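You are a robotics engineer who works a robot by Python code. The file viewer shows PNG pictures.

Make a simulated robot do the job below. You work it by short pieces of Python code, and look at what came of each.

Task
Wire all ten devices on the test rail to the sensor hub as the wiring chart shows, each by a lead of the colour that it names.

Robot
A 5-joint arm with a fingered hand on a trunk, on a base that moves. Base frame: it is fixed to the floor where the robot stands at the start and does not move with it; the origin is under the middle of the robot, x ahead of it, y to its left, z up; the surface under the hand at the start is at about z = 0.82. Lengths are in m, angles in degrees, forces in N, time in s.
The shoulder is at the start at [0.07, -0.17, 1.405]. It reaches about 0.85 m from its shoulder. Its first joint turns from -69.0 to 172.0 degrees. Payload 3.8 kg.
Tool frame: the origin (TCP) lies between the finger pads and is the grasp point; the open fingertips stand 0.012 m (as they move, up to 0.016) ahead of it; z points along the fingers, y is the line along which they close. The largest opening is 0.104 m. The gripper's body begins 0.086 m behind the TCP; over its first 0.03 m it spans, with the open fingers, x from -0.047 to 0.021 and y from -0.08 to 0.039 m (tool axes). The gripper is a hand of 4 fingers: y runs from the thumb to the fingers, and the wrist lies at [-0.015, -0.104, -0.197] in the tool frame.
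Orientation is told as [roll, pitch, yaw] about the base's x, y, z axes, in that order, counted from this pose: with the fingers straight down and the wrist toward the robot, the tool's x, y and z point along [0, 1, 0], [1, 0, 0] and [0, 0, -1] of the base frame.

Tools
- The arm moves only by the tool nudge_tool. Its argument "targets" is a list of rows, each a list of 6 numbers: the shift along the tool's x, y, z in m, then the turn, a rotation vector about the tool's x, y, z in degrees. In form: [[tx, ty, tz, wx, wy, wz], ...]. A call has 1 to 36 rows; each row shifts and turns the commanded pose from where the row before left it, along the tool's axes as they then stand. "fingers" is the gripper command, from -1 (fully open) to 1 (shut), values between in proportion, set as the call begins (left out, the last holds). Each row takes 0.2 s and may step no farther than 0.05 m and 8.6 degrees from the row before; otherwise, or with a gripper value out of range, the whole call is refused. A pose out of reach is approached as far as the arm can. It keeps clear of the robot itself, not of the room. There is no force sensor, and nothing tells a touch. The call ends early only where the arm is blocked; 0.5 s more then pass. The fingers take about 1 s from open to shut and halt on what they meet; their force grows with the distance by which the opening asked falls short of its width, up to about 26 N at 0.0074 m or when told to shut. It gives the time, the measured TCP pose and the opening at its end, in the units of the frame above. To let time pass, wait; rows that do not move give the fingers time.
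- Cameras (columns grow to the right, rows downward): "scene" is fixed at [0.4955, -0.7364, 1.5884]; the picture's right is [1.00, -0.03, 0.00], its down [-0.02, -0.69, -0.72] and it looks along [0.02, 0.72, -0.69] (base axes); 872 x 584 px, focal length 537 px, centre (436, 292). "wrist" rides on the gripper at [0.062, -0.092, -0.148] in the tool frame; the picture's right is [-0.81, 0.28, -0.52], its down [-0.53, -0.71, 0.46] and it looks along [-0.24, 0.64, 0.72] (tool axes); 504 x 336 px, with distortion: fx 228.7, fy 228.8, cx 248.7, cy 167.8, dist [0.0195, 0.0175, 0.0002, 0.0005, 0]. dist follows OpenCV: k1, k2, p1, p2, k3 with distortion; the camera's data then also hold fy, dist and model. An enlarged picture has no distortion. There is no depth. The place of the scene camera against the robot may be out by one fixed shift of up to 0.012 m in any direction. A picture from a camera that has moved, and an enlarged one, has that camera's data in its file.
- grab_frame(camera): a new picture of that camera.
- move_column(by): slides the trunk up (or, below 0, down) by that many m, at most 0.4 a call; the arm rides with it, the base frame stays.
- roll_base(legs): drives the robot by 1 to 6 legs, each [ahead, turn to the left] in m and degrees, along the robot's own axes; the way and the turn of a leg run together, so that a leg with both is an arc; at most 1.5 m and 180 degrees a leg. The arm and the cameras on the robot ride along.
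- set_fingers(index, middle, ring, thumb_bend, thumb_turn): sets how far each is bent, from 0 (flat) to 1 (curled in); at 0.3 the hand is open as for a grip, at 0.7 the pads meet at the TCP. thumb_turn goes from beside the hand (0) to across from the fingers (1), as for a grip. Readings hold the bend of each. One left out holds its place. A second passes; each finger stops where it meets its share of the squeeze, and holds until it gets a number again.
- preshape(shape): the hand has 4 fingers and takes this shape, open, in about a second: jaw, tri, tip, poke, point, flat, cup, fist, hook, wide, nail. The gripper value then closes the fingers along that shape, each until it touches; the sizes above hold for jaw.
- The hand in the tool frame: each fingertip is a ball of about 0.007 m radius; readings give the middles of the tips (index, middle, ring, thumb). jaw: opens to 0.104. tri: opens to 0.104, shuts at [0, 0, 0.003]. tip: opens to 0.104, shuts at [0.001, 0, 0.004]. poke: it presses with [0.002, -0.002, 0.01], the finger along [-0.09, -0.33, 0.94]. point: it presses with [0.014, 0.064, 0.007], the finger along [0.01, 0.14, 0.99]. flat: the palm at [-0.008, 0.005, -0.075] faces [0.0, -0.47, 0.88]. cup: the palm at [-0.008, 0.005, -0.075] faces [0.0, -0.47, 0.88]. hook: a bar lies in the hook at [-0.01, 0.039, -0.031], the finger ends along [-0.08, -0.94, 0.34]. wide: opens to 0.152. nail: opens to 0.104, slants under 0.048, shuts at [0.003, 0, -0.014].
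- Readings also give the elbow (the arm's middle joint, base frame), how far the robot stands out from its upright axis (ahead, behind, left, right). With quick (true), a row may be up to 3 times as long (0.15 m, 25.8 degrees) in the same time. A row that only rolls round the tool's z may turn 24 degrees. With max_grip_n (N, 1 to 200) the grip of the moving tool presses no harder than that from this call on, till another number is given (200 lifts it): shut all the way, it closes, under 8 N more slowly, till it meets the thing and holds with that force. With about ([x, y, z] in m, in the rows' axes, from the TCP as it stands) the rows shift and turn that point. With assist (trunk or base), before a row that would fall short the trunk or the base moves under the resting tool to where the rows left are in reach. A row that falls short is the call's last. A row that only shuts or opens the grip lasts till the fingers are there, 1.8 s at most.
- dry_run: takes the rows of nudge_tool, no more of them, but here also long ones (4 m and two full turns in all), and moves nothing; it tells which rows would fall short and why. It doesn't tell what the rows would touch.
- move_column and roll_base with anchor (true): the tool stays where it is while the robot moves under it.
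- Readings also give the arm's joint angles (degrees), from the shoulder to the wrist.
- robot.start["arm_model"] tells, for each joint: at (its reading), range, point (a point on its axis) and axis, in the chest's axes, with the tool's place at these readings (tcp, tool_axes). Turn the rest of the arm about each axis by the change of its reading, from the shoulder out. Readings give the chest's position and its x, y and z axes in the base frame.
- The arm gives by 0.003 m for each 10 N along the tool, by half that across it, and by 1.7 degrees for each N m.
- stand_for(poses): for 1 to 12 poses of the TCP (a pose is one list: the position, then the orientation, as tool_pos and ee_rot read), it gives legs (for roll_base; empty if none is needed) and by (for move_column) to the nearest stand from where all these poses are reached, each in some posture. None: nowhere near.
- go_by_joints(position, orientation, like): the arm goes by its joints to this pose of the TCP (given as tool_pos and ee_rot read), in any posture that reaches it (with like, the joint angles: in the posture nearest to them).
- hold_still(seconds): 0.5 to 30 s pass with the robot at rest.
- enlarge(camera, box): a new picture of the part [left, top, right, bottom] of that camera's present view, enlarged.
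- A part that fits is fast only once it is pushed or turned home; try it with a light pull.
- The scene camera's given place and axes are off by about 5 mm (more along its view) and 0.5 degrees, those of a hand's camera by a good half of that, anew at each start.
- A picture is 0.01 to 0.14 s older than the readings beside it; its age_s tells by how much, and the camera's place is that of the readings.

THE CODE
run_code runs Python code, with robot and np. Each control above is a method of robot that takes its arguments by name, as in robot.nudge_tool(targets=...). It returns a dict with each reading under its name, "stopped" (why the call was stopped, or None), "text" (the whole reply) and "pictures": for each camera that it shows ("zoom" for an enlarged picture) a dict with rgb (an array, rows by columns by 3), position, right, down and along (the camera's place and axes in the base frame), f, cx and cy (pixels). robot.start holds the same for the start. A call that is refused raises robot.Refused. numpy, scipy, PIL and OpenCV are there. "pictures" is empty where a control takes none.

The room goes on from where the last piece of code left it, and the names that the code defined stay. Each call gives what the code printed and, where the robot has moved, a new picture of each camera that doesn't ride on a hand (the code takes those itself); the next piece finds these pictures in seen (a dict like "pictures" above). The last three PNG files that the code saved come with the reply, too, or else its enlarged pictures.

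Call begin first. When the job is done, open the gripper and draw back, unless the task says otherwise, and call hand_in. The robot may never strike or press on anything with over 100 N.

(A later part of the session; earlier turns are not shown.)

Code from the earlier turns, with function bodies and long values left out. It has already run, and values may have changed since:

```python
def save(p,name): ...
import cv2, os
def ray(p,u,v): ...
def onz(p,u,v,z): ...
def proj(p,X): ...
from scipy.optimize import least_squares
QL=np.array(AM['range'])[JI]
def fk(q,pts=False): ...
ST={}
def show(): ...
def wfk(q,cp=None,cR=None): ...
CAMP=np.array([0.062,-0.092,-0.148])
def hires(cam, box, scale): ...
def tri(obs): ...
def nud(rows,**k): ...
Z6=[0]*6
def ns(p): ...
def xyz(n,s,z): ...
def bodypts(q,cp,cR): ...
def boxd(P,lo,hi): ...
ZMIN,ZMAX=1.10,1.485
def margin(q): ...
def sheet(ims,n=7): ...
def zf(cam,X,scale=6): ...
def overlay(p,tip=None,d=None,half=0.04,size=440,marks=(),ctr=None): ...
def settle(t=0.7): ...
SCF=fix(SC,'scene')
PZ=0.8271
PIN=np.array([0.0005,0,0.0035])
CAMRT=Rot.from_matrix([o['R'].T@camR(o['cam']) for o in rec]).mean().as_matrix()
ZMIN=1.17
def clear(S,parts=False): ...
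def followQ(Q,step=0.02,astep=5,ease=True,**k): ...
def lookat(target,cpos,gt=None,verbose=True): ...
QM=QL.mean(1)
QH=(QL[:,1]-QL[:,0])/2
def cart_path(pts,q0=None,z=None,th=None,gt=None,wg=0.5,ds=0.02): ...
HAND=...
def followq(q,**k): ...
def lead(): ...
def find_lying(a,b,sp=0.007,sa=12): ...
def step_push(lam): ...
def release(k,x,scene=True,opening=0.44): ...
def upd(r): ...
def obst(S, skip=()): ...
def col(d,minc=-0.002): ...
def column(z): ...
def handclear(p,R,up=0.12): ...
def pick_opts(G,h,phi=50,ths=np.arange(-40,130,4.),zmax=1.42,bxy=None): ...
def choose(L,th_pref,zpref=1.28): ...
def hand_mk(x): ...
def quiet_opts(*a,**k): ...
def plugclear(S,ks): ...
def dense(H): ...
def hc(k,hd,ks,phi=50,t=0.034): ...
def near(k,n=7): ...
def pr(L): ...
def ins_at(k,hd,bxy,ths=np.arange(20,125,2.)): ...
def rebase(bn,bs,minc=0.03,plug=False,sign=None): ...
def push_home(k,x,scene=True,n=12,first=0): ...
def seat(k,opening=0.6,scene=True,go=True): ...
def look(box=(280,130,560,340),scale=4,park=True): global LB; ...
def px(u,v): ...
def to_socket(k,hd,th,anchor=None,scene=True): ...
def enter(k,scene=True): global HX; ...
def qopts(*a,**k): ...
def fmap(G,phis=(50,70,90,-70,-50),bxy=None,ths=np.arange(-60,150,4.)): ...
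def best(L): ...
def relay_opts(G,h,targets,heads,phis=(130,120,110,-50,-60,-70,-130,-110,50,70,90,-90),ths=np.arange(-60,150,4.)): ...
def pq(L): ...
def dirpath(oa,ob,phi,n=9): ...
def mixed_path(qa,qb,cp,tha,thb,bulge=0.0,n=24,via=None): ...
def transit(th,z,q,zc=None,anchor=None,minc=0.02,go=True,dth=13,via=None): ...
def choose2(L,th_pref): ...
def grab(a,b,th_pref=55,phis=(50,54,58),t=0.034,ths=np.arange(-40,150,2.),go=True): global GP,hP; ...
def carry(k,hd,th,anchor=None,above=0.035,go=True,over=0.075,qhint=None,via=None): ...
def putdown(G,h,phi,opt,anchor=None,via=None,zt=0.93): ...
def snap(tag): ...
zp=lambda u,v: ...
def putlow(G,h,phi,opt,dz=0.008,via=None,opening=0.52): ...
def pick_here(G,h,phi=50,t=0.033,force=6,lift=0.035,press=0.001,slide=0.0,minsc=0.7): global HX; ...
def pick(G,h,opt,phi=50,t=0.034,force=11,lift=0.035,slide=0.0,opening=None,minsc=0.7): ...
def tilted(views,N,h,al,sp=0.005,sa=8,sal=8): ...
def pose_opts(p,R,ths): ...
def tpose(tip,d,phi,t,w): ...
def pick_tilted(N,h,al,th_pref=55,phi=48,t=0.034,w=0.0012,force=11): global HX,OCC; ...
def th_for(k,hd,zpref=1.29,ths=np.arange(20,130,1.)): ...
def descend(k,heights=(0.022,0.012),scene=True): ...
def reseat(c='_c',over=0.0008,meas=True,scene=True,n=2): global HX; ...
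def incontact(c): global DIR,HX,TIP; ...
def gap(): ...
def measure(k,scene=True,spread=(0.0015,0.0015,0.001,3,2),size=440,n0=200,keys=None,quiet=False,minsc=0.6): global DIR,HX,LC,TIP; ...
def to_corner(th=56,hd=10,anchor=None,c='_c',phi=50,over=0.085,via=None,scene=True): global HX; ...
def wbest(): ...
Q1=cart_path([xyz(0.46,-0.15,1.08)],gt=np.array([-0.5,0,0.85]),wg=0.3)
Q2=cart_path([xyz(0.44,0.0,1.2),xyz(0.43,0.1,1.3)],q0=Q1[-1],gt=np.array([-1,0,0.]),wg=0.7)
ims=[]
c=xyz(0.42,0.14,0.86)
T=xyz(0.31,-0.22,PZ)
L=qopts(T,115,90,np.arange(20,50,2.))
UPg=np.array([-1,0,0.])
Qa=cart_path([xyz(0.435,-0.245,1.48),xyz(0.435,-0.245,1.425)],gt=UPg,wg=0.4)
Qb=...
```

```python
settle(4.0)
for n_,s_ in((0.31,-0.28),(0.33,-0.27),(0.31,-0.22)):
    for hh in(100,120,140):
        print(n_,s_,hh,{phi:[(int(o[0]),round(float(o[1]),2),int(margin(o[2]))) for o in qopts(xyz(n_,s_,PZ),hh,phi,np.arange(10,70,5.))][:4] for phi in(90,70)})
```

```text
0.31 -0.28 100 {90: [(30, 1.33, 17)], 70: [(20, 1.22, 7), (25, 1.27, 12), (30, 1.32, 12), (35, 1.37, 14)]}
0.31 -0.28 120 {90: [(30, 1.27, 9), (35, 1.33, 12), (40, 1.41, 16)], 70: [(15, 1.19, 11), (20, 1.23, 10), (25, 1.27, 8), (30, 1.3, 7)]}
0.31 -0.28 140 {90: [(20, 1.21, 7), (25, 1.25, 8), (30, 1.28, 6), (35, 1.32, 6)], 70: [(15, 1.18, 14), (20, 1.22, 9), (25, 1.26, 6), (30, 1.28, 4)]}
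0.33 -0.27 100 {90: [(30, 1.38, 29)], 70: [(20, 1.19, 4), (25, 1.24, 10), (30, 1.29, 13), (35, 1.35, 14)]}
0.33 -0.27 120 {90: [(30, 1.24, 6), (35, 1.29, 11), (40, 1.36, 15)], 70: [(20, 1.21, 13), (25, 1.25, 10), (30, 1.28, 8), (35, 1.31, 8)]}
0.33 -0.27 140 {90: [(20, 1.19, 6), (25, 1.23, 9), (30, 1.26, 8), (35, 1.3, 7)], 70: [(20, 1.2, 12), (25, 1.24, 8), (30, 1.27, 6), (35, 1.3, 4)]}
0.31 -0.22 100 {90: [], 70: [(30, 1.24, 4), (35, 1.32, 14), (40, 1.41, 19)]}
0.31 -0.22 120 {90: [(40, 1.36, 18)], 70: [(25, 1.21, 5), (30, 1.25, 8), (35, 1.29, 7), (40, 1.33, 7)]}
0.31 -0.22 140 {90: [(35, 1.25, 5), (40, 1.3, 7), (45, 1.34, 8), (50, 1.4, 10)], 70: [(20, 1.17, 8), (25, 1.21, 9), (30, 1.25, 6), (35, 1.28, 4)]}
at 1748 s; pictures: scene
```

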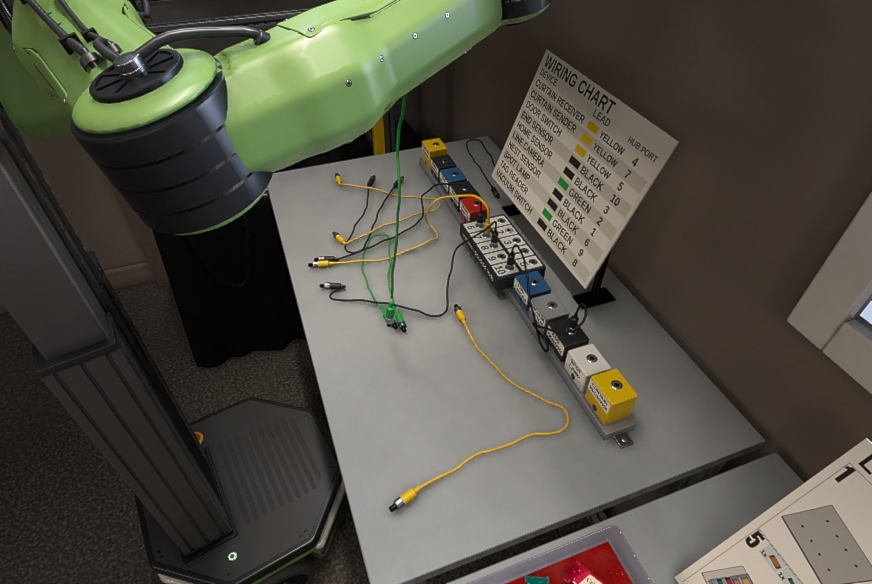

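```python
followQ(cart_path([xyz(0.435,-0.255,1.49),xyz(0.435,-0.255,1.44)],gt=UPg,wg=0.4),step=0.01,astep=3)
ims=[]; c=xyz(0.435,-0.255,0.85)
for i in range(4): col(-0.007); settle(1.2); ims.append(overlay(zf('scene',c,4),ctr=c,half=0.1,size=400,marks=[xyz(0.435,-0.255,0.82)]))
save(sheet(ims,4),'/tmp/a.png'); show()
```

```text
wp [ 0.435 -0.255  1.49 ] err 0.000 [ 12.  91.  91.  75. 162.] g [-0.87 -0.41  0.27] clear 0.392 lim 10
  wp [ 0.435 -0.255  1.44 ] err 0.000 [  3.  90.  91.  77. 162.] g [-0.93 -0.3   0.2 ] clear 0.388 lim 10
t 1761.8 p [0.4944, -0.1043, 1.4124] e [77.6, -17.2, 56.9] q [  3.6  89.9  91.4  76.6 162.4] chest [0.0003, -0.0321, 1.3881] th 30.08 open 0.0096
at 1762 s; pictures: scene, a.png
```

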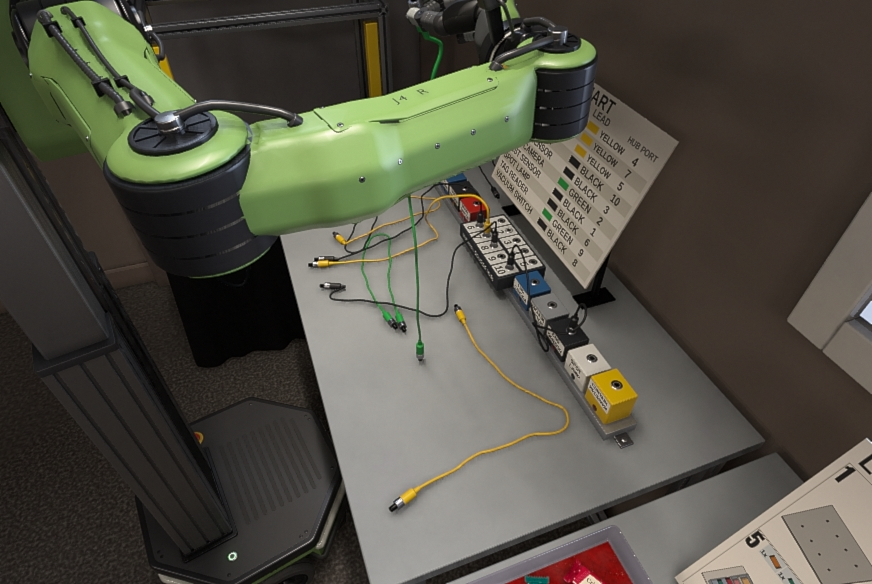

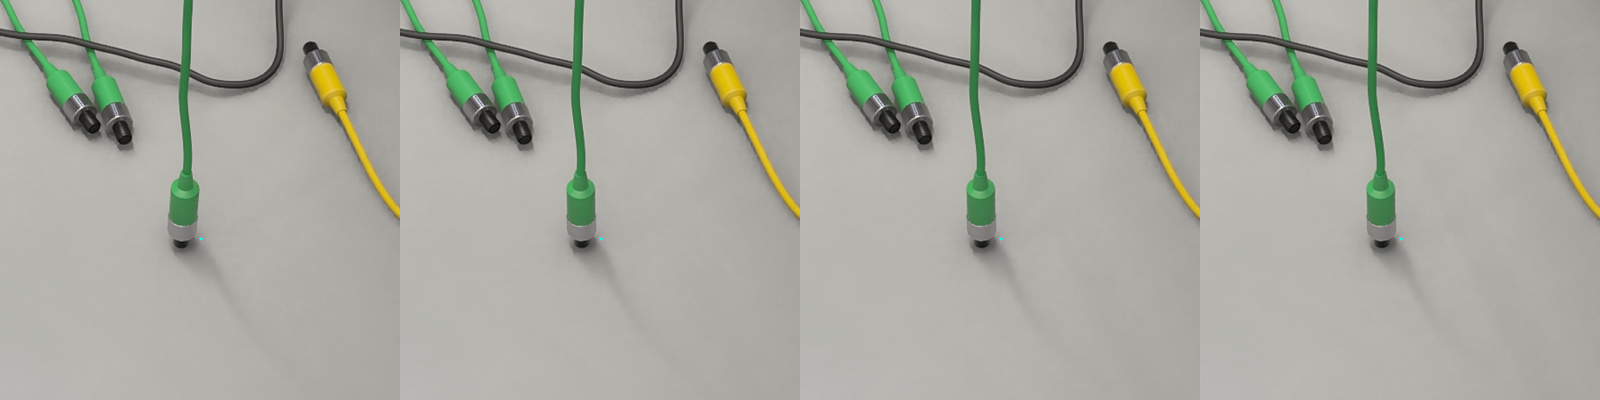

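```python
Qb=cart_path([xyz(0.49,-0.31,1.40),xyz(0.51,-0.35,1.335),xyz(0.48,-0.40,1.26),xyz(0.42,-0.42,1.19)],gt=np.array([-0.85,0,0.5]),wg=0.4)
Qc=cart_path([xyz(0.35,-0.415,1.11),xyz(0.31,-0.38,1.04)],q0=Qb[-1],gt=np.array([-0.4,0,0.9]),wg=0.4)
followQ(Qb+Qc,step=0.01,astep=3); settle(0.5)
c=xyz(0.42,-0.33,0.83); save(overlay(zf('scene',c,2.5),ctr=c,half=0.2,size=600),'/tmp/a.png')
```

```text
wp [ 0.49 -0.31  1.4 ] err 0.000 [ -2.  97.  79.  75. 162.] g [-0.94 -0.18  0.29] clear 0.353 lim 10
  wp [ 0.51  -0.35   1.335] err 0.000 [-13.  97.  72.  75. 159.] g [-0.95 -0.06  0.31] clear 0.342 lim 11
  wp [ 0.48 -0.4   1.26] err 0.000 [-23.  93.  63.  83. 153.] g [-0.95  0.03  0.3 ] clear 0.347 lim 14
  wp [ 0.42 -0.42  1.19] err 0.000 [-33.  89.  60.  90. 145.] g [-0.96  0.09  0.26] clear 0.321 lim 21
  wp [ 0.35  -0.415  1.11 ] err 0.000 [-48.  88.  64.  88. 124.] g [-0.93  0.06  0.36] clear 0.265 lim 18
  wp [ 0.31 -0.38  1.04] err 0.000 [-56.  85.  75.  74. 110.] g [-0.88  0.01  0.47] clear 0.201 lim 10
at 1778 s; pictures: scene, a.png
```

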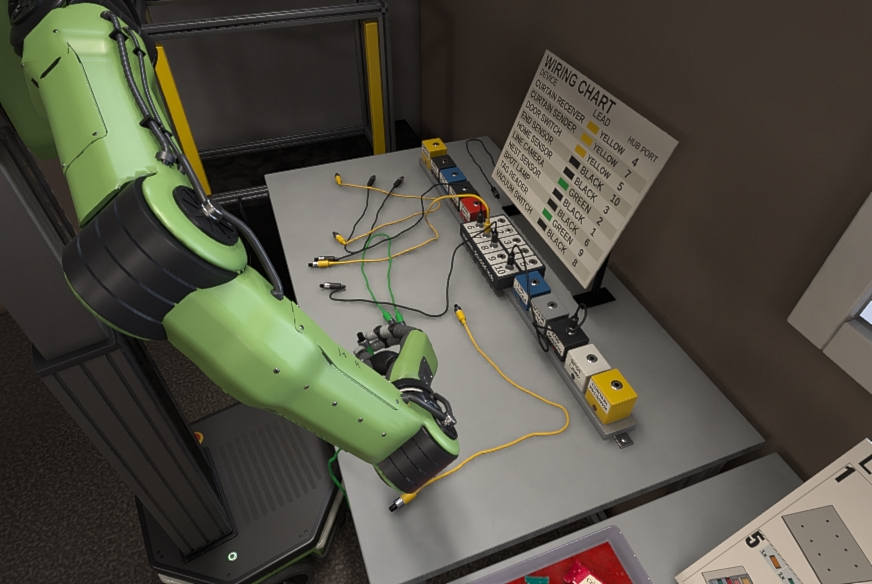

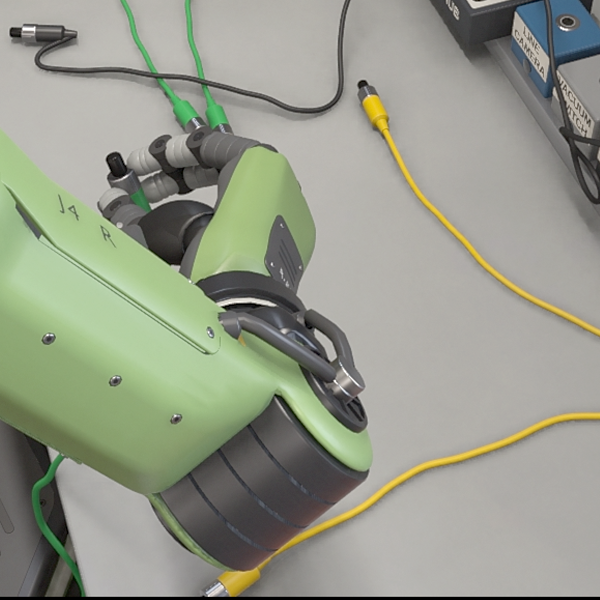

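```python
followQ(cart_path([xyz(0.40,-0.28,1.06),xyz(0.44,-0.15,1.08)],gt=np.array([-0.6,0,0.8]),wg=0.3),step=0.012,astep=3); settle(0.7)
c=xyz(0.35,-0.3,0.83); save(overlay(zf('scene',c,2),ctr=c,half=0.25,size=700),'/tmp/a.png')
```

```text
wp [ 0.4  -0.28  1.06] err 0.000 [-45.  87.  95.  47. 104.] g [-0.73 -0.2   0.65] clear 0.207 lim 11
  wp [ 0.44 -0.15  1.08] err 0.001 [-33.  51. 122.   1.  96.] g [-0.81 -0.36  0.47] clear 0.229 lim 22
at 1789 s; pictures: scene, a.png
```

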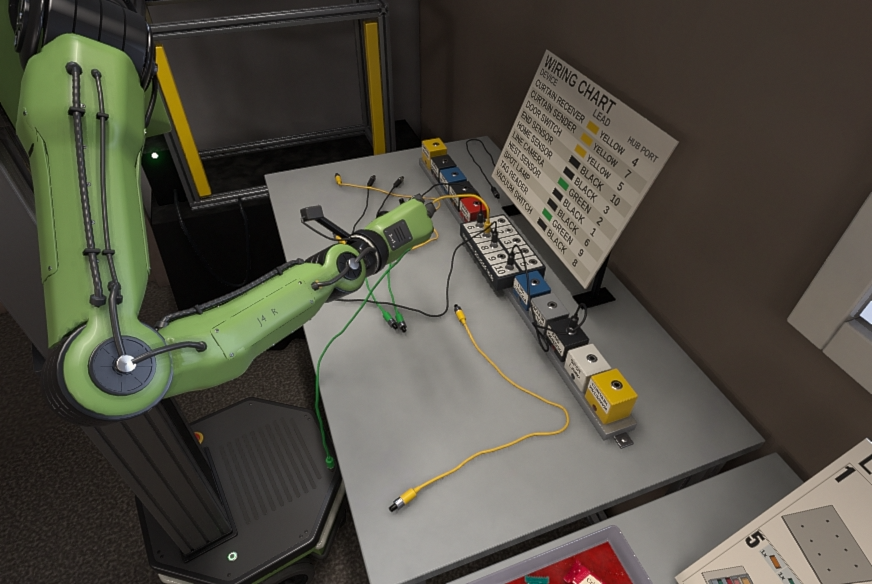

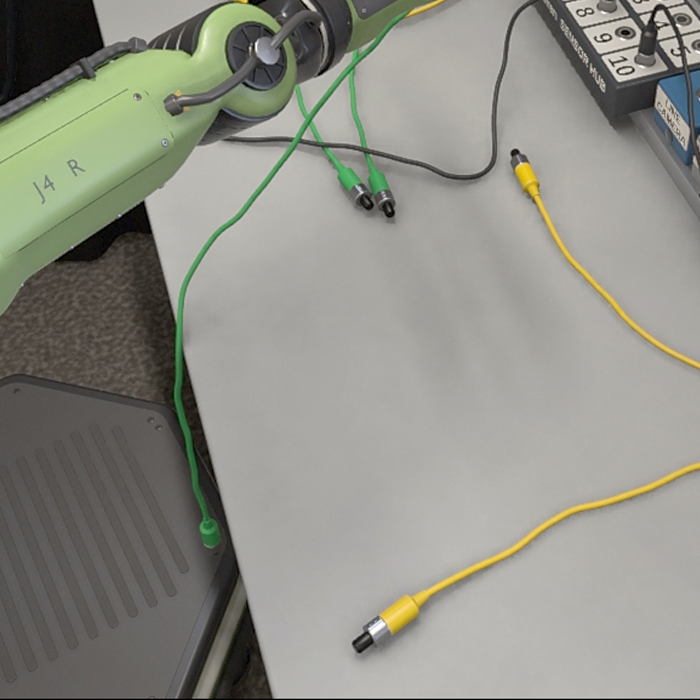

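```python
column(1.44)
Q=cart_path([xyz(0.36,-0.24,1.25),xyz(0.30,-0.28,1.38),xyz(0.27,-0.30,1.48)],gt=UPg,wg=0.35)
Q2=cart_path([xyz(0.33,-0.32,1.48)],q0=Q[-1],gt=UPg,wg=0.35)
cp=ST['cp']; print('elbow',[np.round(cp+ST['cR']@fk(q,True)[2][2],2) for q in Q[::6]+Q2[-1:]])
followQ(Q,step=0.01,astep=3); settle(1.0); c=xyz(0.3,-0.3,0.85); ims=[overlay(zf('scene',c,3),ctr=c,half=0.15,size=450)]
followQ(Q2,step=0.004,astep=2); settle(1.0); ims.append(overlay(zf('scene',c,3),ctr=c,half=0.15,size=450)); save(sheet(ims,2),'/tmp/a.png')
```

```text
wp [ 0.36 -0.24  1.25] err 0.000 [-31.  82.  97.  75. 131.] g [-0.96 -0.26  0.14] clear 0.299 lim 26
  wp [ 0.3  -0.28  1.38] err 0.000 [-21.  97.  99. 104. 146.] g [-0.98 -0.18  0.1 ] clear 0.368 lim 11
  wp [ 0.277 -0.281  1.483] err 0.021 [ 15.  90. 104. 107. 158.] g [-0.81 -0.38  0.45] clear 0.399 lim 8
  wp [ 0.337 -0.311  1.482] err 0.011 [ 11.  90.  89. 107. 158.] g [-0.84 -0.4   0.36] clear 0.391 lim 8
elbow [array([ 0.24, -0.43,  1.28]), array([ 0.3 , -0.44,  1.36]), array([ 0.34, -0.43,  1.42]), array([ 0.34, -0.42,  1.45]), array([ 0.34, -0.42,  1.44])]
at 1812 s; pictures: scene, a.png
```

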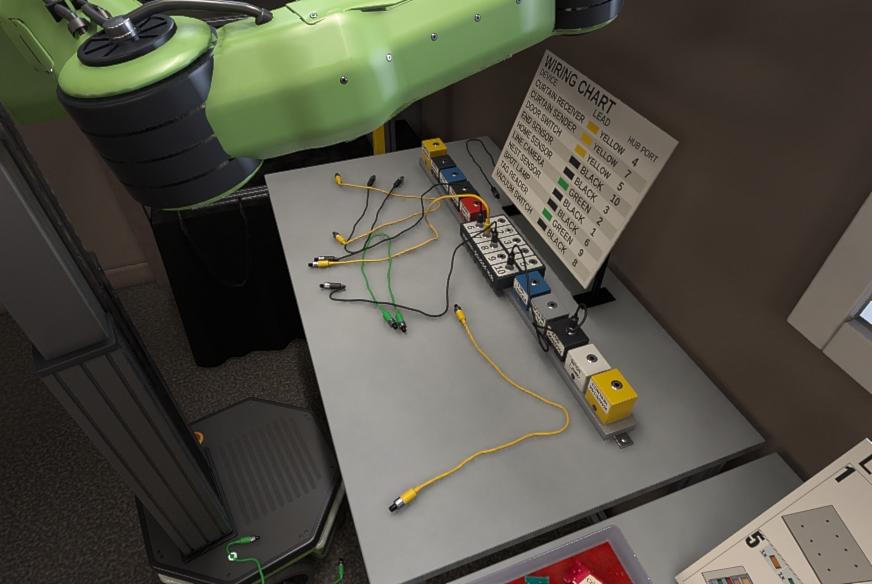

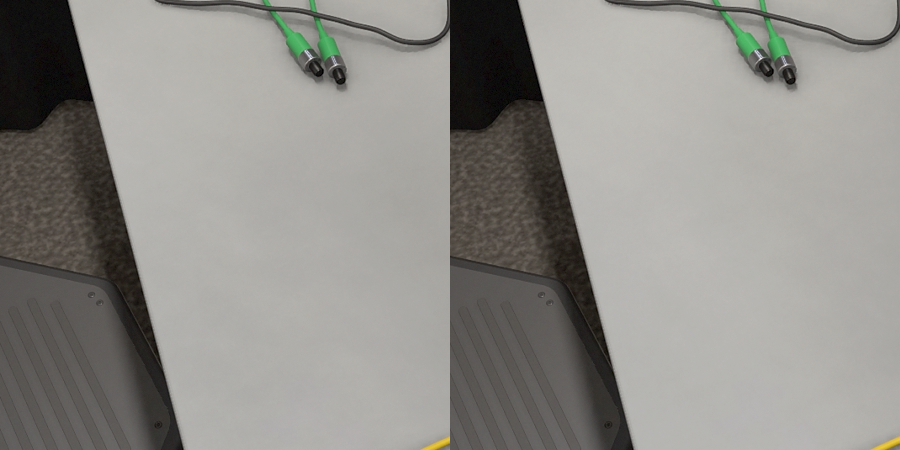

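```python
show(); print(ST['r']['stands out'],ST['r']['robot x, y, heading'],ST['r']['trunk travel left (down, up)'],ST['r']['fingertips'])
p=hires('scene',[180,470,400,584],5); save(np.clip(255*(p['rgb']/255.)**0.55,0,255).astype(np.uint8),'/tmp/a.png')
print(robot.start['text'][:1500])
```

```text
t 1811.6 p [0.4177, -0.1871, 1.4827] e [66.5, -23.7, 88.0] q [ 11.1  89.9  88.8 106.6 157.9] chest [0.0014, -0.0326, 1.4392] th 30.08 open 0.0
[0.428, 0.272, 0.309, 0.591] [0.002, -0.0309, 30.2] [-0.892, 0.048] [[0.0074, 0.0034, 0.0031], [-0.0092, 0.0031, 0.0034], [-0.025, -0.0032, -0.0664], [-0.0005, -0.0013, 0.001]]
time: 0.0
tool_pos: [0.4522, -0.4211, 1.0284]
ee_rot: [-0.1, 0.1, 0.1]
opening: 0.1036
shape: jaw
bend: [0.3, 0.3, 0.3, 0.3, 0.97]
fingertips: [[0.0065, 0.0579, 0.0029], [-0.011, 0.059, 0.0041], [-0.0281, 0.0594, 0.0], [-0.0002, -0.0593, 0.0024]]
joint angles: [-53.0, 113.0, 0.0, 106.0, 0.0, -16.0, 113.0]
elbow: [0.1924, -0.4835, 1.4614]
trunk travel left (down, up): [-0.858, 0.082]
robot x, y, heading: [0.0011, 0.0003, -0.2]
stands out: [0.527, 0.272, 0.309, 0.554]
chest position: [0.0005, -0.0002, 1.4052]
chest axes: [[1.0, 0.0, 0.0], [0.0, 1.0, 0.0003], [0.0, -0.0003, 1.0]]
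at 1812 s; pictures: a.png
```

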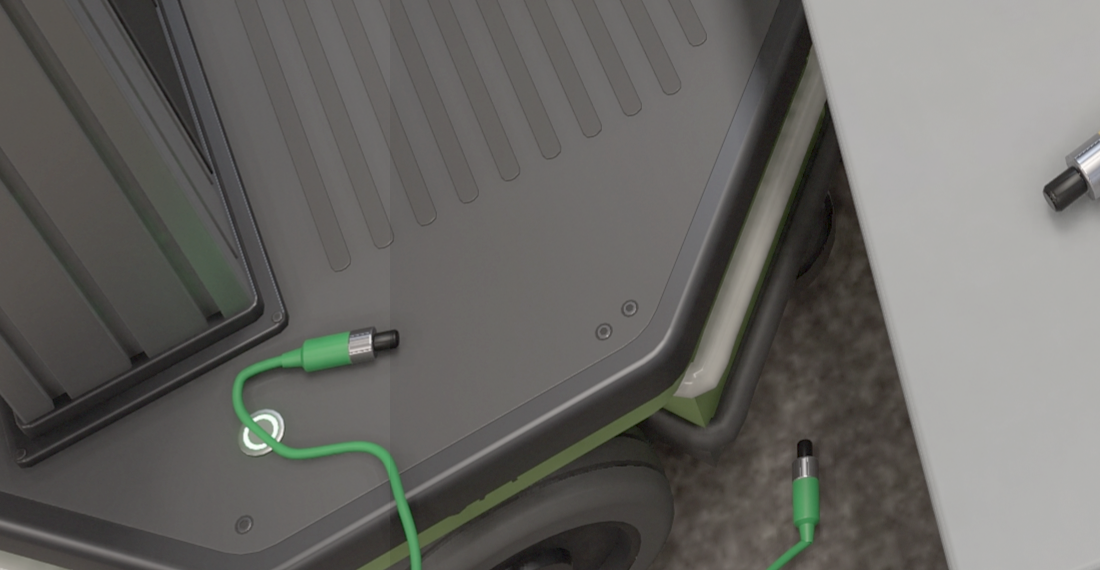

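```python
for uv,z in(((341,568),0.007),((250,538),0.2),((250,538),0.25),((250,538),0.3)): X=onz(SCF,*uv,z); print(z,np.round(X,3),np.round(ns(X),3),'base frame',np.round(ST['cR'].T@(X-np.r_[ST['cp'][:2],0]),3))
print(robot.start['arm_model'])
```

```text
0.007 [ 0.251 -0.176  0.007] [ 0.181 -0.247  0.007] base frame [ 0.144 -0.249  0.007]
0.2 [ 0.043 -0.166  0.2  ] [-0.013 -0.171  0.2  ] base frame [-0.031 -0.136  0.2  ]
0.25 [ 0.059 -0.187  0.25 ] [-0.004 -0.196  0.25 ] base frame [-0.027 -0.162  0.25 ]
0.3 [ 0.075 -0.207  0.3  ] [ 0.005 -0.22   0.3  ] base frame [-0.024 -0.188  0.3  ]
{'at': [-53.0, 112.96, 0.0, 106.05, 0.0, -16.05, 112.95], 'range': [[-66.0, 170.0], [-23.0, 147.0], [0.0, 0.0], [2.0, 144.0], [0.0, 0.0], [-115.0, 115.0], [-172.0, 172.0]], 'point': [[0.0699, -0.1, 0.0001], [0.0699, -0.1692, 0.0001], [0.1017, -0.263, 0.024], [0.1935, -0.4818, 0.0562], [0.252, -0.485, -0.0191], [0.3469, -0.436, -0.1796], [0.38, -0.436, -0.2235]], 'axis': [[0.0, -1.0, 0.0003], [-0.6019, 0.0002, 0.7986], [0.0, 0.0, 0.0], [0.7353, 0.3902, 0.5541], [0.0, 0.0, 0.0], [0.7353, 0.3902, 0.5541], [0.6019, -0.0002, -0.7986]], 'slides': [False, False, False, False, False, False, False], 'tcp': [0.4514, -0.421, -0.3768], 'tool_axes': [[-0.0001, 1.0, -0.0003], [1.0, 0.0001, 0.0001], [0.0001, -0.0003, -1.0]]}
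at 1812 s; pictures: none, as the robot has not moved
```

```python
def bf(x,y,z): return np.r_[ST['cp'][:2],0]+ST['cR']@np.array([x,y,z])
def tobf(X): return np.round(ST['cR'].T@(X-np.r_[ST['cp'][:2],0]),3)
nud([Z6],fingers=0.0)
lookat(bf(0.03,-0.28,0.1),bf(0.1,-0.5,1.15)); show()
p=zf('wrist',bf(0.03,-0.28,0.1),2.5); save(cv2.resize(np.clip(255*(p['rgb']/255.)**0.55,0,255).astype(np.uint8),None,fx=2,fy=2,interpolation=cv2.INTER_CUBIC),'/tmp/a.png'); PW=p; print(tobf(p['position']))
```

```text
look (np.float64(0.5669036860247036), array([-62.    ,  83.5143,  80.7803,  23.0201,  37.2116]), np.float64(0.10787876391289625))
t 1818.7 p [0.4897, -0.3777, 0.9421] e [-12.1, 6.5, 75.0] q [-62.1  83.7  80.8  23.2  37.6] chest [0.0014, -0.0328, 1.439] th 30.08 open 0.0514
[ 0.126 -0.532  1.082]
at 1819 s; pictures: scene, a.png
```

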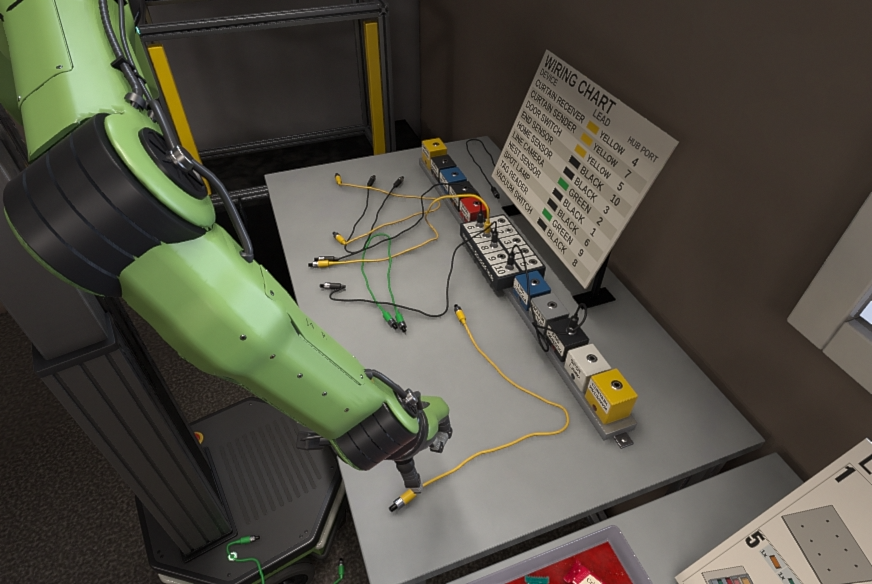

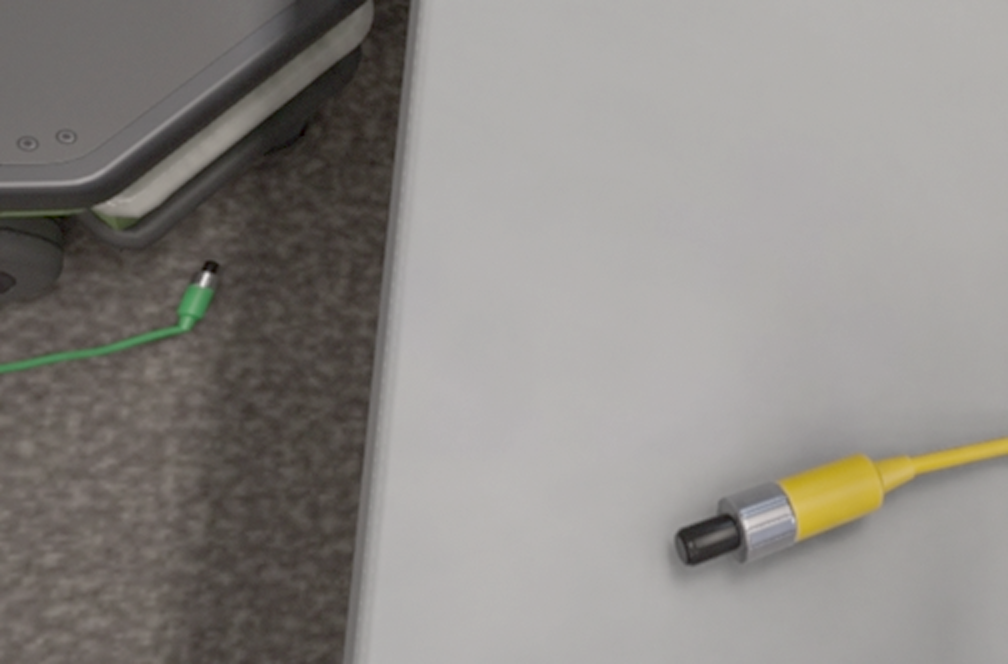

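```python
def look2(target,cpos,want=(-0.3,-0.1,0.95),wp=3,minc=0.06,extra=None):
    best_=None; rng=np.random.default_rng(1); want=np.array(want)/np.linalg.norm(want)
    for i in range(25):
        q0=ST['q'] if i==0 else rng.uniform([-60,20,30,-90,-160],[10,130,130,90,160])
        def f(q):
            p,R=wfk(q); c=p+R@CAMP; d=R.T@(np.array(target)-c); d/=np.linalg.norm(d)
            return np.r_[(c-cpos)*wp,(d-CAMRT@want)*3,(q-ST['q'])*1e-3]
        s=least_squares(f,np.clip(q0,QL[:,0]+5,QL[:,1]-5),bounds=(QL[:,0]+4,QL[:,1]-4))
        mc=min(clear(bodypts(ST['q']+(s.x-ST['q'])*t,ST['cp'],ST['cR'])).min() for t in np.linspace(0,1,15))
        if mc>minc and(best_ is None or s.cost<best_[0]): best_=(s.cost,s.x,mc)
    p,R=wfk(best_[1]); print('look',best_,'tool',tobf(p),'cam',tobf(p+R@CAMP)); return best_[1]
q=look2(bf(0.0,-0.27,0.1),bf(0.05,-0.55,1.15)); followq(q); settle(0.5)
def wview(X,scale,name='/tmp/a.png',k=2):
    p=zf('wrist',X,scale); save(cv2.resize(np.clip(255*(p['rgb']/255.)**0.55,0,255).astype(np.uint8),None,fx=k,fy=k,interpolation=cv2.INTER_CUBIC),name); return p
PW=wview(bf(0.0,-0.27,0.1),3.5)
```

```text
look (np.float64(0.8913260275866446), array([-62.    , 143.    , 139.9999, -15.8048,  11.9929]), np.float64(0.1080936114455327)) tool [ 0.293 -0.213  1.066] cam [ 0.24  -0.303  1.218]
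  followq short [-62. 120. 118.  -1.  22.] want [-62. 143. 140. -16.  12.]
at 1823 s; pictures: scene, a.png
```

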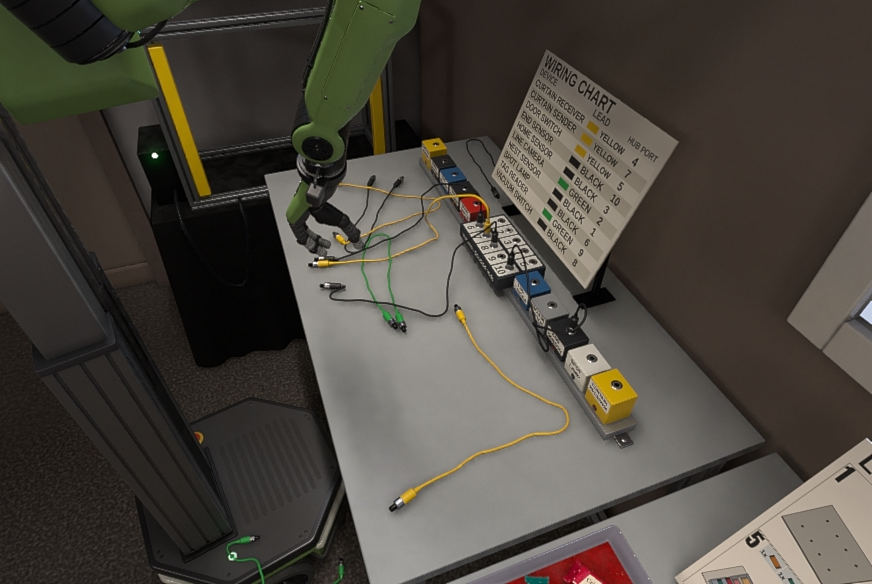

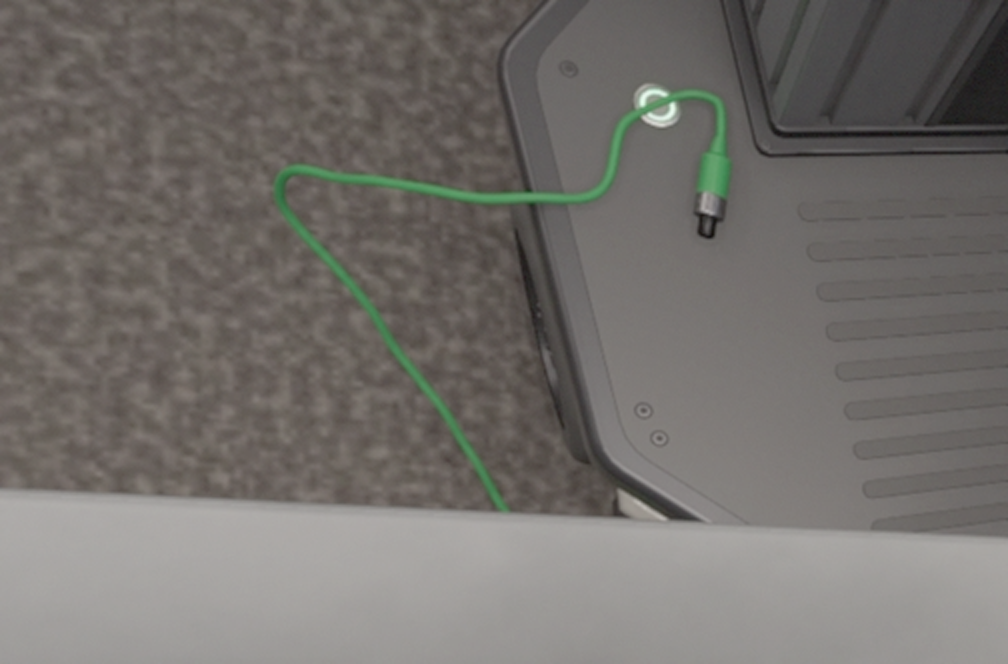

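```python
ims=[]
for i in range(3):
    upd(robot.roll_base(legs=[[-0.11,0]])); settle(0.6); p=zf('wrist',bf(0.15,-0.27,0.05),2); ims.append(np.clip(255*(p['rgb']/255.)**0.55,0,255).astype(np.uint8))
save(sheet(ims,3),'/tmp/a.png'); show(); PW=p
```

```text
t 1830.1 p [0.0779, -0.2356, 1.0631] e [-15.1, 22.1, 158.6] q [-62.3 142.4 139.9 -16.1  11.3] chest [-0.2835, -0.1978, 1.4416] th 30.16 open 0.0514
at 1830 s; pictures: scene, a.png
```

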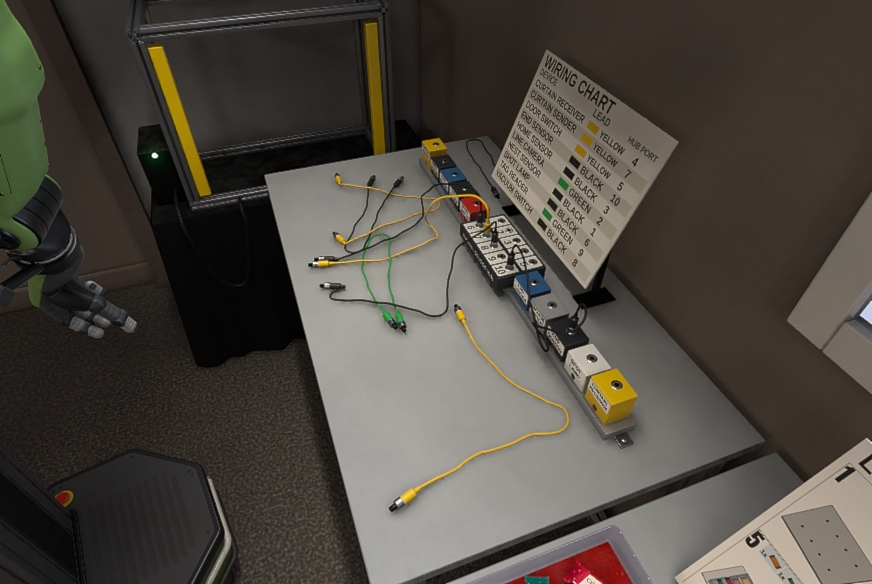

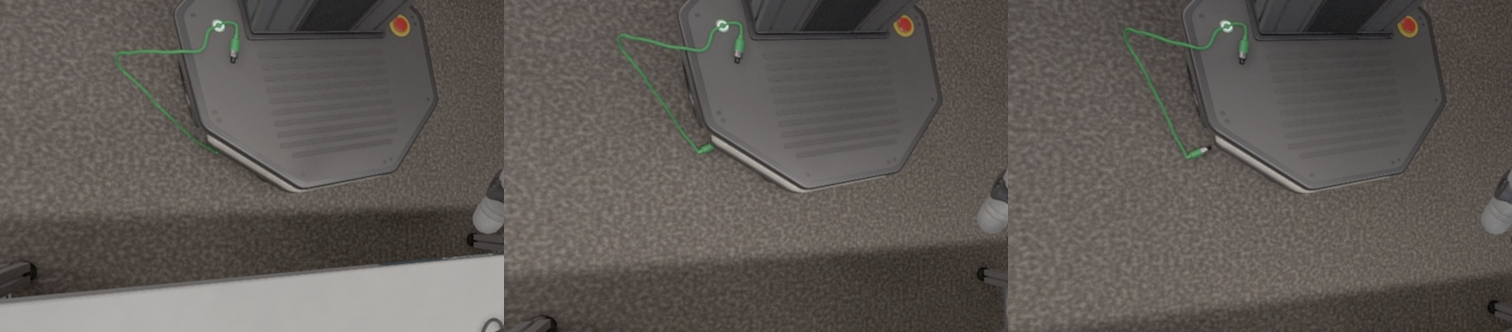

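```python
upd(robot.move_column(by=-0.35)); settle(0.6); print(tobf(ST['p']),ns(ST['p']))
V1=wview(bf(0.03,-0.3,0.1),2,'/tmp/a.png')
best_=None
q=look2(bf(0.03,-0.32,0.1),bf(0.25,-0.62,0.72),want=(-0.45,-0.1,0.9),wp=8); followq(q); settle(0.6); print(tobf(ST['p']),ns(ST['p']))
V2=wview(bf(0.03,-0.32,0.1),2,'/tmp/b.png')
```

```text
[ 0.292 -0.213  0.715] [-0.0024 -0.248   0.7151]
look (np.float64(0.9002539986323997), array([-62.    , 100.374 ,  70.9886,  56.7599,   8.9508]), np.float64(0.08437201754773066)) tool [ 0.334 -0.518  0.685] cam [ 0.225 -0.613  0.8  ]
[ 0.336 -0.518  0.684] [ 0.1003 -0.5369  0.6834]
at 1841 s; pictures: scene, a.png, b.png
```

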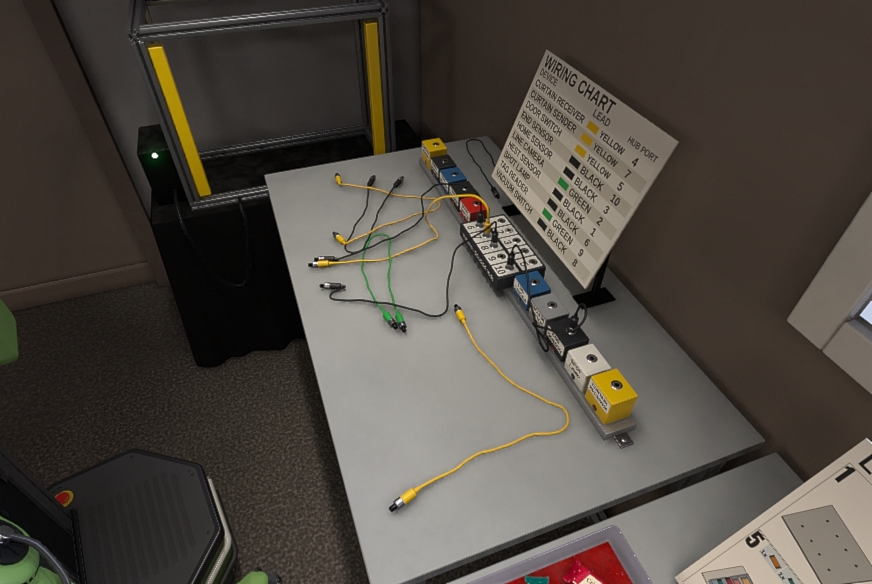

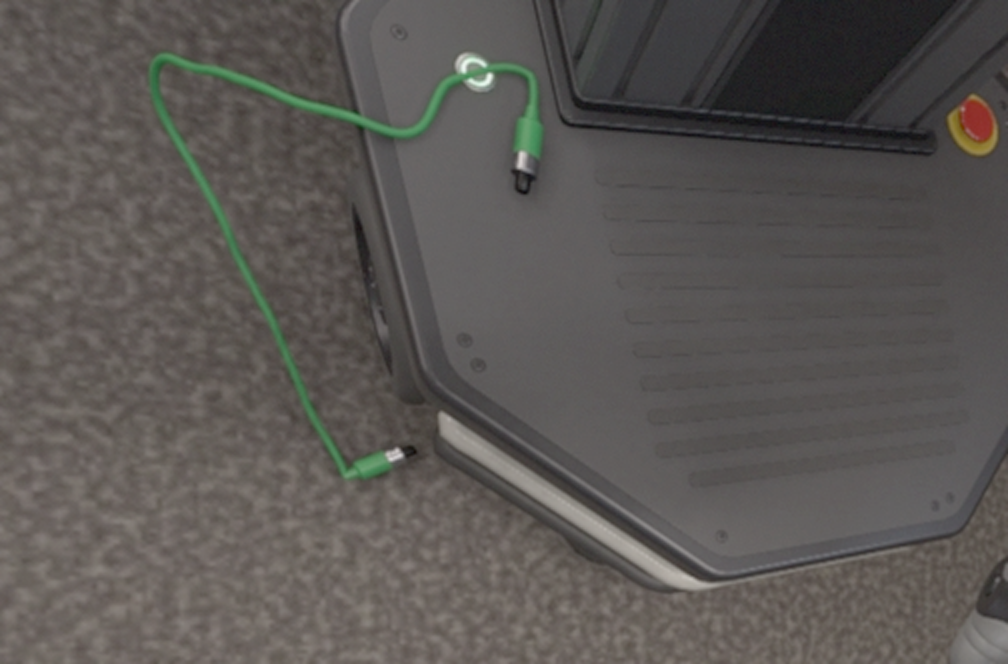

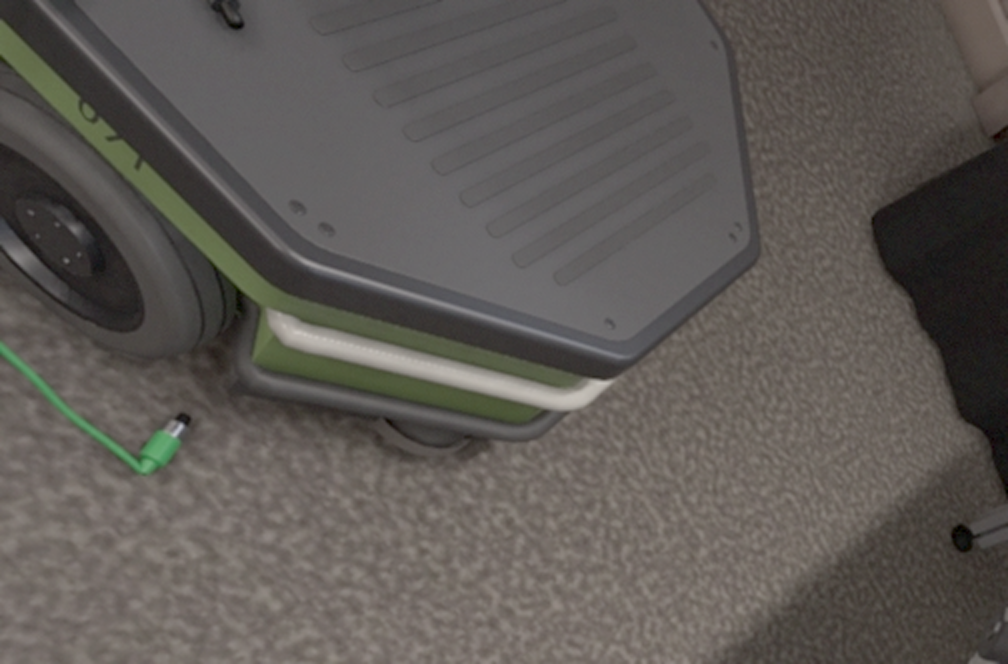

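```python
def T2(a,b,A=V1,B=V2,ka=2,kb=2): 
    r=tri([(A,a[0]/ka,a[1]/ka),(B,b[0]/kb,b[1]/kb)]); return r
for nm,a,b in(('ftip',(415,451),(186,415)),('frear',(347,473),(143,471)),('dtip',(523,193),(237,27)),('screw',(464,339),(297,207)),('corner',(432,388),(305,262))):
    r=T2(a,b); X=r[0] if isinstance(r,tuple) else r; print(nm,tobf(X),r[1:] if isinstance(r,tuple) else '')
r=T2((158,60),(118,31),V1,PW,2,1); X=r[0] if isinstance(r,tuple) else r; print('bend',tobf(X),r)
```

```text
ftip [ 0.104 -0.245  0.007] ([0.0005, 0.0005],)
frear [ 0.117 -0.293  0.004] ([0.0015, 0.0015],)
dtip [-0.005 -0.173  0.252] ([0.0004, 0.0004],)
screw [ 0.08  -0.223  0.248] ([0.0004, 0.0004],)
corner [ 0.107 -0.246  0.249] ([0.0009, 0.0009],)
bend [-0.08  -0.334  0.22 ] (array([-0.1857, -0.5265,  0.2203]), [0.0004, 0.0004])
at 1841 s; pictures: none, as the robot has not moved
```

```python
PC=np.array([-0.045,-0.327,0.182]); rng=np.random.default_rng(0); res=[]
def selfclear(q,z):
    S=bodypts(q,np.array([0,0,z]),np.eye(3)); P,r=S[:,:3],S[:,3]
    return np.minimum(boxd(P,(-0.27,-0.255,0),(0.26,0.255,0.25)),boxd(P,(-0.21,-0.135,0),(-0.04,0.135,2)))-r
for i in range(60):
    def f(x):
        p,R=fk(x[:5]); p=p+[0,0,x[5]]
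        return np.r_[(p+R@PIN-PC)*100,(R[:,1]-np.array([-0.15,0.98,0.05]))*2,(R[:,2]-np.array([-0.4,0.1,-0.9]))*0.7,np.maximum(0.03-selfclear(x[:5],x[5])[:len(HAND)+10],0)*60,np.maximum(np.abs(x[:5]-QM)-(QH-14),0)*0.1]
    s=least_squares(f,np.r_[rng.uniform([-50,0,20,-90,-160],[40,80,120,90,160]),rng.uniform(0.65,0.95)],bounds=(np.r_[QL[:,0]+3,0.6],np.r_[QL[:,1]-3,1.1]),x_scale=[10]*5+[0.05])
    if not any(np.abs(s.x[:5]-r_[1][:5]).max()<8 for r_ in res): res.append((s.cost,s.x))
res.sort(key=lambda r_:r_[0])
for c_,x in res[:5]:
    p,R,P,A=fk(x[:5],True); print(round(c_,3),np.round(x[:5]),round(x[5],3),'y',np.round(R[:,1],2),'z',np.round(R[:,2],2),'self %.3f'%selfclear(x[:5],x[5]).min(),'elbow',np.round(P[2]+[0,0,x[5]],2))
```

```text
2.886 [-60.  24.  47. 103. -36.] 0.668 y [0.37 0.77 0.52] z [ 0.89 -0.14 -0.42] self 0.008 elbow [-0.18 -0.31  0.48]
4.15 [ -2.  11.  15. -72. 163.] 0.941 y [-0.91 -0.17  0.38] z [-0.38 -0.01 -0.93] self 0.028 elbow [ 0.09 -0.24  0.61]
4.267 [-16.  11.  15.   8. -17.] 1.01 y [ 0.82  0.18 -0.55] z [-0.46 -0.36 -0.81] self 0.019 elbow [ 0.   -0.24  0.68]
4.489 [ -4.  12.  15. -44. -21.] 0.958 y [ 0.31  0.1  -0.95] z [-0.9  -0.3  -0.32] self 0.021 elbow [ 0.08 -0.24  0.62]
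4.504 [  -6.   10.   16.  -54. -165.] 0.979 y [-0.98  0.2   0.07] z [-0.14 -0.32 -0.94] self 0.008 elbow [ 0.07 -0.23  0.64]
at 1841 s; pictures: none, as the robot has not moved
```

```python
def greenpts(p,sub=1):
    im=p['rgb'].astype(float); m=(im[...,1]>1.35*im[...,0]+4)&(im[...,1]>1.15*im[...,2]); v,u=np.nonzero(m); return np.c_[u,v][::sub].astype(float)
from scipy.spatial import cKDTree
tree=cKDTree(greenpts(PW)); CP=[]
for uv in((400,133),(365,121),(330,112),(300,103),(260,88),(215,72),(185,66),(158,62),(160,110),(200,180),(250,280)):
    o_,d_=ray(V1,uv[0]/2,uv[1]/2); zs=np.arange(0.05,0.30,0.002); X=o_+d_*((zs-o_[2])/d_[2])[:,None]; e=tree.query(proj(PW,X))[0]; ok=np.where(e<0.6)[0]; print(uv,tobf(X[ok].mean(0)) if len(ok) else None,(round(zs[ok[0]],3),round(zs[ok[-1]],3)) if len(ok) else '')
PC=np.array([-0.066,-0.312,0.238]); cd=np.array([-0.4,-0.9,-0.2]); cd/=np.linalg.norm(cd); res=[]
for i in range(60):
    def f(x):
        p,R=fk(x[:5]); p=p+[0,0,x[5]]
        return np.r_[(p+R@PIN-PC)*100,(R[:,1]@cd)*2,(R[:,2]@cd)*0.8,(R[2,2]+1)*0.5,np.maximum(0.04-selfclear(x[:5],x[5]),0)*40,np.maximum(np.abs(x[:5]-QM)-(QH-25),0)*0.05]
    s=least_squares(f,np.r_[rng.uniform([-50,0,20,-90,-160],[40,80,120,90,160]),rng.uniform(0.65,0.95)],bounds=(np.r_[QL[:,0]+3,0.6],np.r_[QL[:,1]-3,1.1]),x_scale=[10]*5+[0.05])
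    if not any(np.abs(s.x[:5]-r_[1][:5]).max()<12 for r_ in res): res.append((s.cost,s.x))
res.sort(key=lambda r_:r_[0])
for c_,x in res[:5]:
    p,R,P,A=fk(x[:5],True); print(round(c_,3),np.round(x[:5]),round(x[5],3),'y',np.round(R[:,1],2),'z',np.round(R[:,2],2),'self %.3f'%selfclear(x[:5],x[5]).min(),'elbow',np.round(P[2]+[0,0,x[5]],2))
```

```text
(400, 133) [-0.047 -0.228  0.228] (np.float64(0.206), np.float64(0.25))
(365, 121) [-0.047 -0.246  0.241] (np.float64(0.214), np.float64(0.268))
(330, 112) [-0.056 -0.261  0.229] (np.float64(0.202), np.float64(0.256))
(300, 103) [-0.058 -0.275  0.231] (np.float64(0.212), np.float64(0.252))
(260, 88) [-0.068 -0.291  0.224] (np.float64(0.198), np.float64(0.248))
(215, 72) [-0.08  -0.31   0.215] (np.float64(0.194), np.float64(0.234))
(185, 66) [-0.086 -0.323  0.205] (np.float64(0.174), np.float64(0.234))
(158, 62) [-0.087 -0.334  0.205] (np.float64(0.192), np.float64(0.218))
(160, 110) [-0.079 -0.341  0.166] (np.float64(0.076), np.float64(0.26))
(200, 180) [-0.058 -0.332  0.119] (np.float64(0.05), np.float64(0.194))
(250, 280) [ 0.001 -0.32   0.112] (np.float64(0.05), np.float64(0.184))
0.214 [-13.  11.  22. -31.   7.] 1.044 y [ 0.53 -0.23 -0.81] z [-0.84 -0.07 -0.53] self 0.036 elbow [ 0.03 -0.24  0.71]
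0.498 [ -5.  12.  25. -92. 153.] 0.947 y [-0.78 -0.27  0.56] z [-0.61  0.11 -0.79] self 0.036 elbow [ 0.07 -0.24  0.61]
1.15 [-50.  22.  29.  94.  64.] 0.788 y [ 0.85 -0.43  0.31] z [ 0.53  0.58 -0.62] self 0.011 elbow [-0.15 -0.3   0.56]
1.589 [-60.  25. 120. -81.  29.] 0.786 y [ 0.57 -0.37 -0.73] z [-0.81 -0.13 -0.57] self 0.009 elbow [-0.18 -0.31  0.61]
3.24 [ -63.   21.   49.   93. -166.] 0.683 y [ 0.38  0.18 -0.91] z [0.89 0.21 0.41] self 0.002 elbow [-0.2  -0.29  0.51]
at 1841 s; pictures: none, as the robot has not moved
```

```python
import datetime, inspect, types
print(QL,ZMIN,ZMAX); print(ST['r'].keys()); print(ST['r']['text'][:1500])
p=wview(bf(-0.05,-0.29,0.2),1.5,'/tmp/a.png',k=2)
print(tobf(np.array(p['position'])))
```

```text
[[ -66.  170.]
 [ -23.  147.]
 [   2.  144.]
 [-115.  115.]
 [-172.  172.]] 1.17 1.485
dict_keys(['stopped', 'text', 'time', 'tool_pos', 'ee_rot', 'opening', 'shape', 'bend', 'fingertips', 'joint angles', 'elbow', 'trunk travel left (down, up)', 'robot x, y, heading', 'stands out', 'chest position', 'chest axes', 'pictures'])
time: 1840.7
tool_pos: [0.2664, -0.4768, 0.6834]
ee_rot: [-22.2, 1.2, 123.0]
opening: 0.0514
shape: tri
bend: [0.5, 0.5, 0.95, 0.51, 1.0]
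fingertips: [[0.0089, 0.0331, 0.0043], [-0.0086, 0.0332, 0.004], [-0.0253, -0.0069, -0.0552], [-0.0001, -0.0339, 0.003]]
joint angles: [-62.1, 100.6, 0.0, 71.2, 0.0, 56.4, 9.4]
elbow: [0.088, -0.5618, 1.0951]
trunk travel left (down, up): [-0.542, 0.398]
robot x, y, heading: [-0.2823, -0.1962, 30.2]
stands out: [0.36, 0.272, 0.309, 0.678]
chest position: [-0.284, -0.1977, 1.0896]
chest axes: [[0.8646, 0.5025, 0.0], [-0.5025, 0.8646, 0.0004], [0.0002, -0.0003, 1.0]]
[ 0.224 -0.616  0.798]
at 1841 s; pictures: a.png
```

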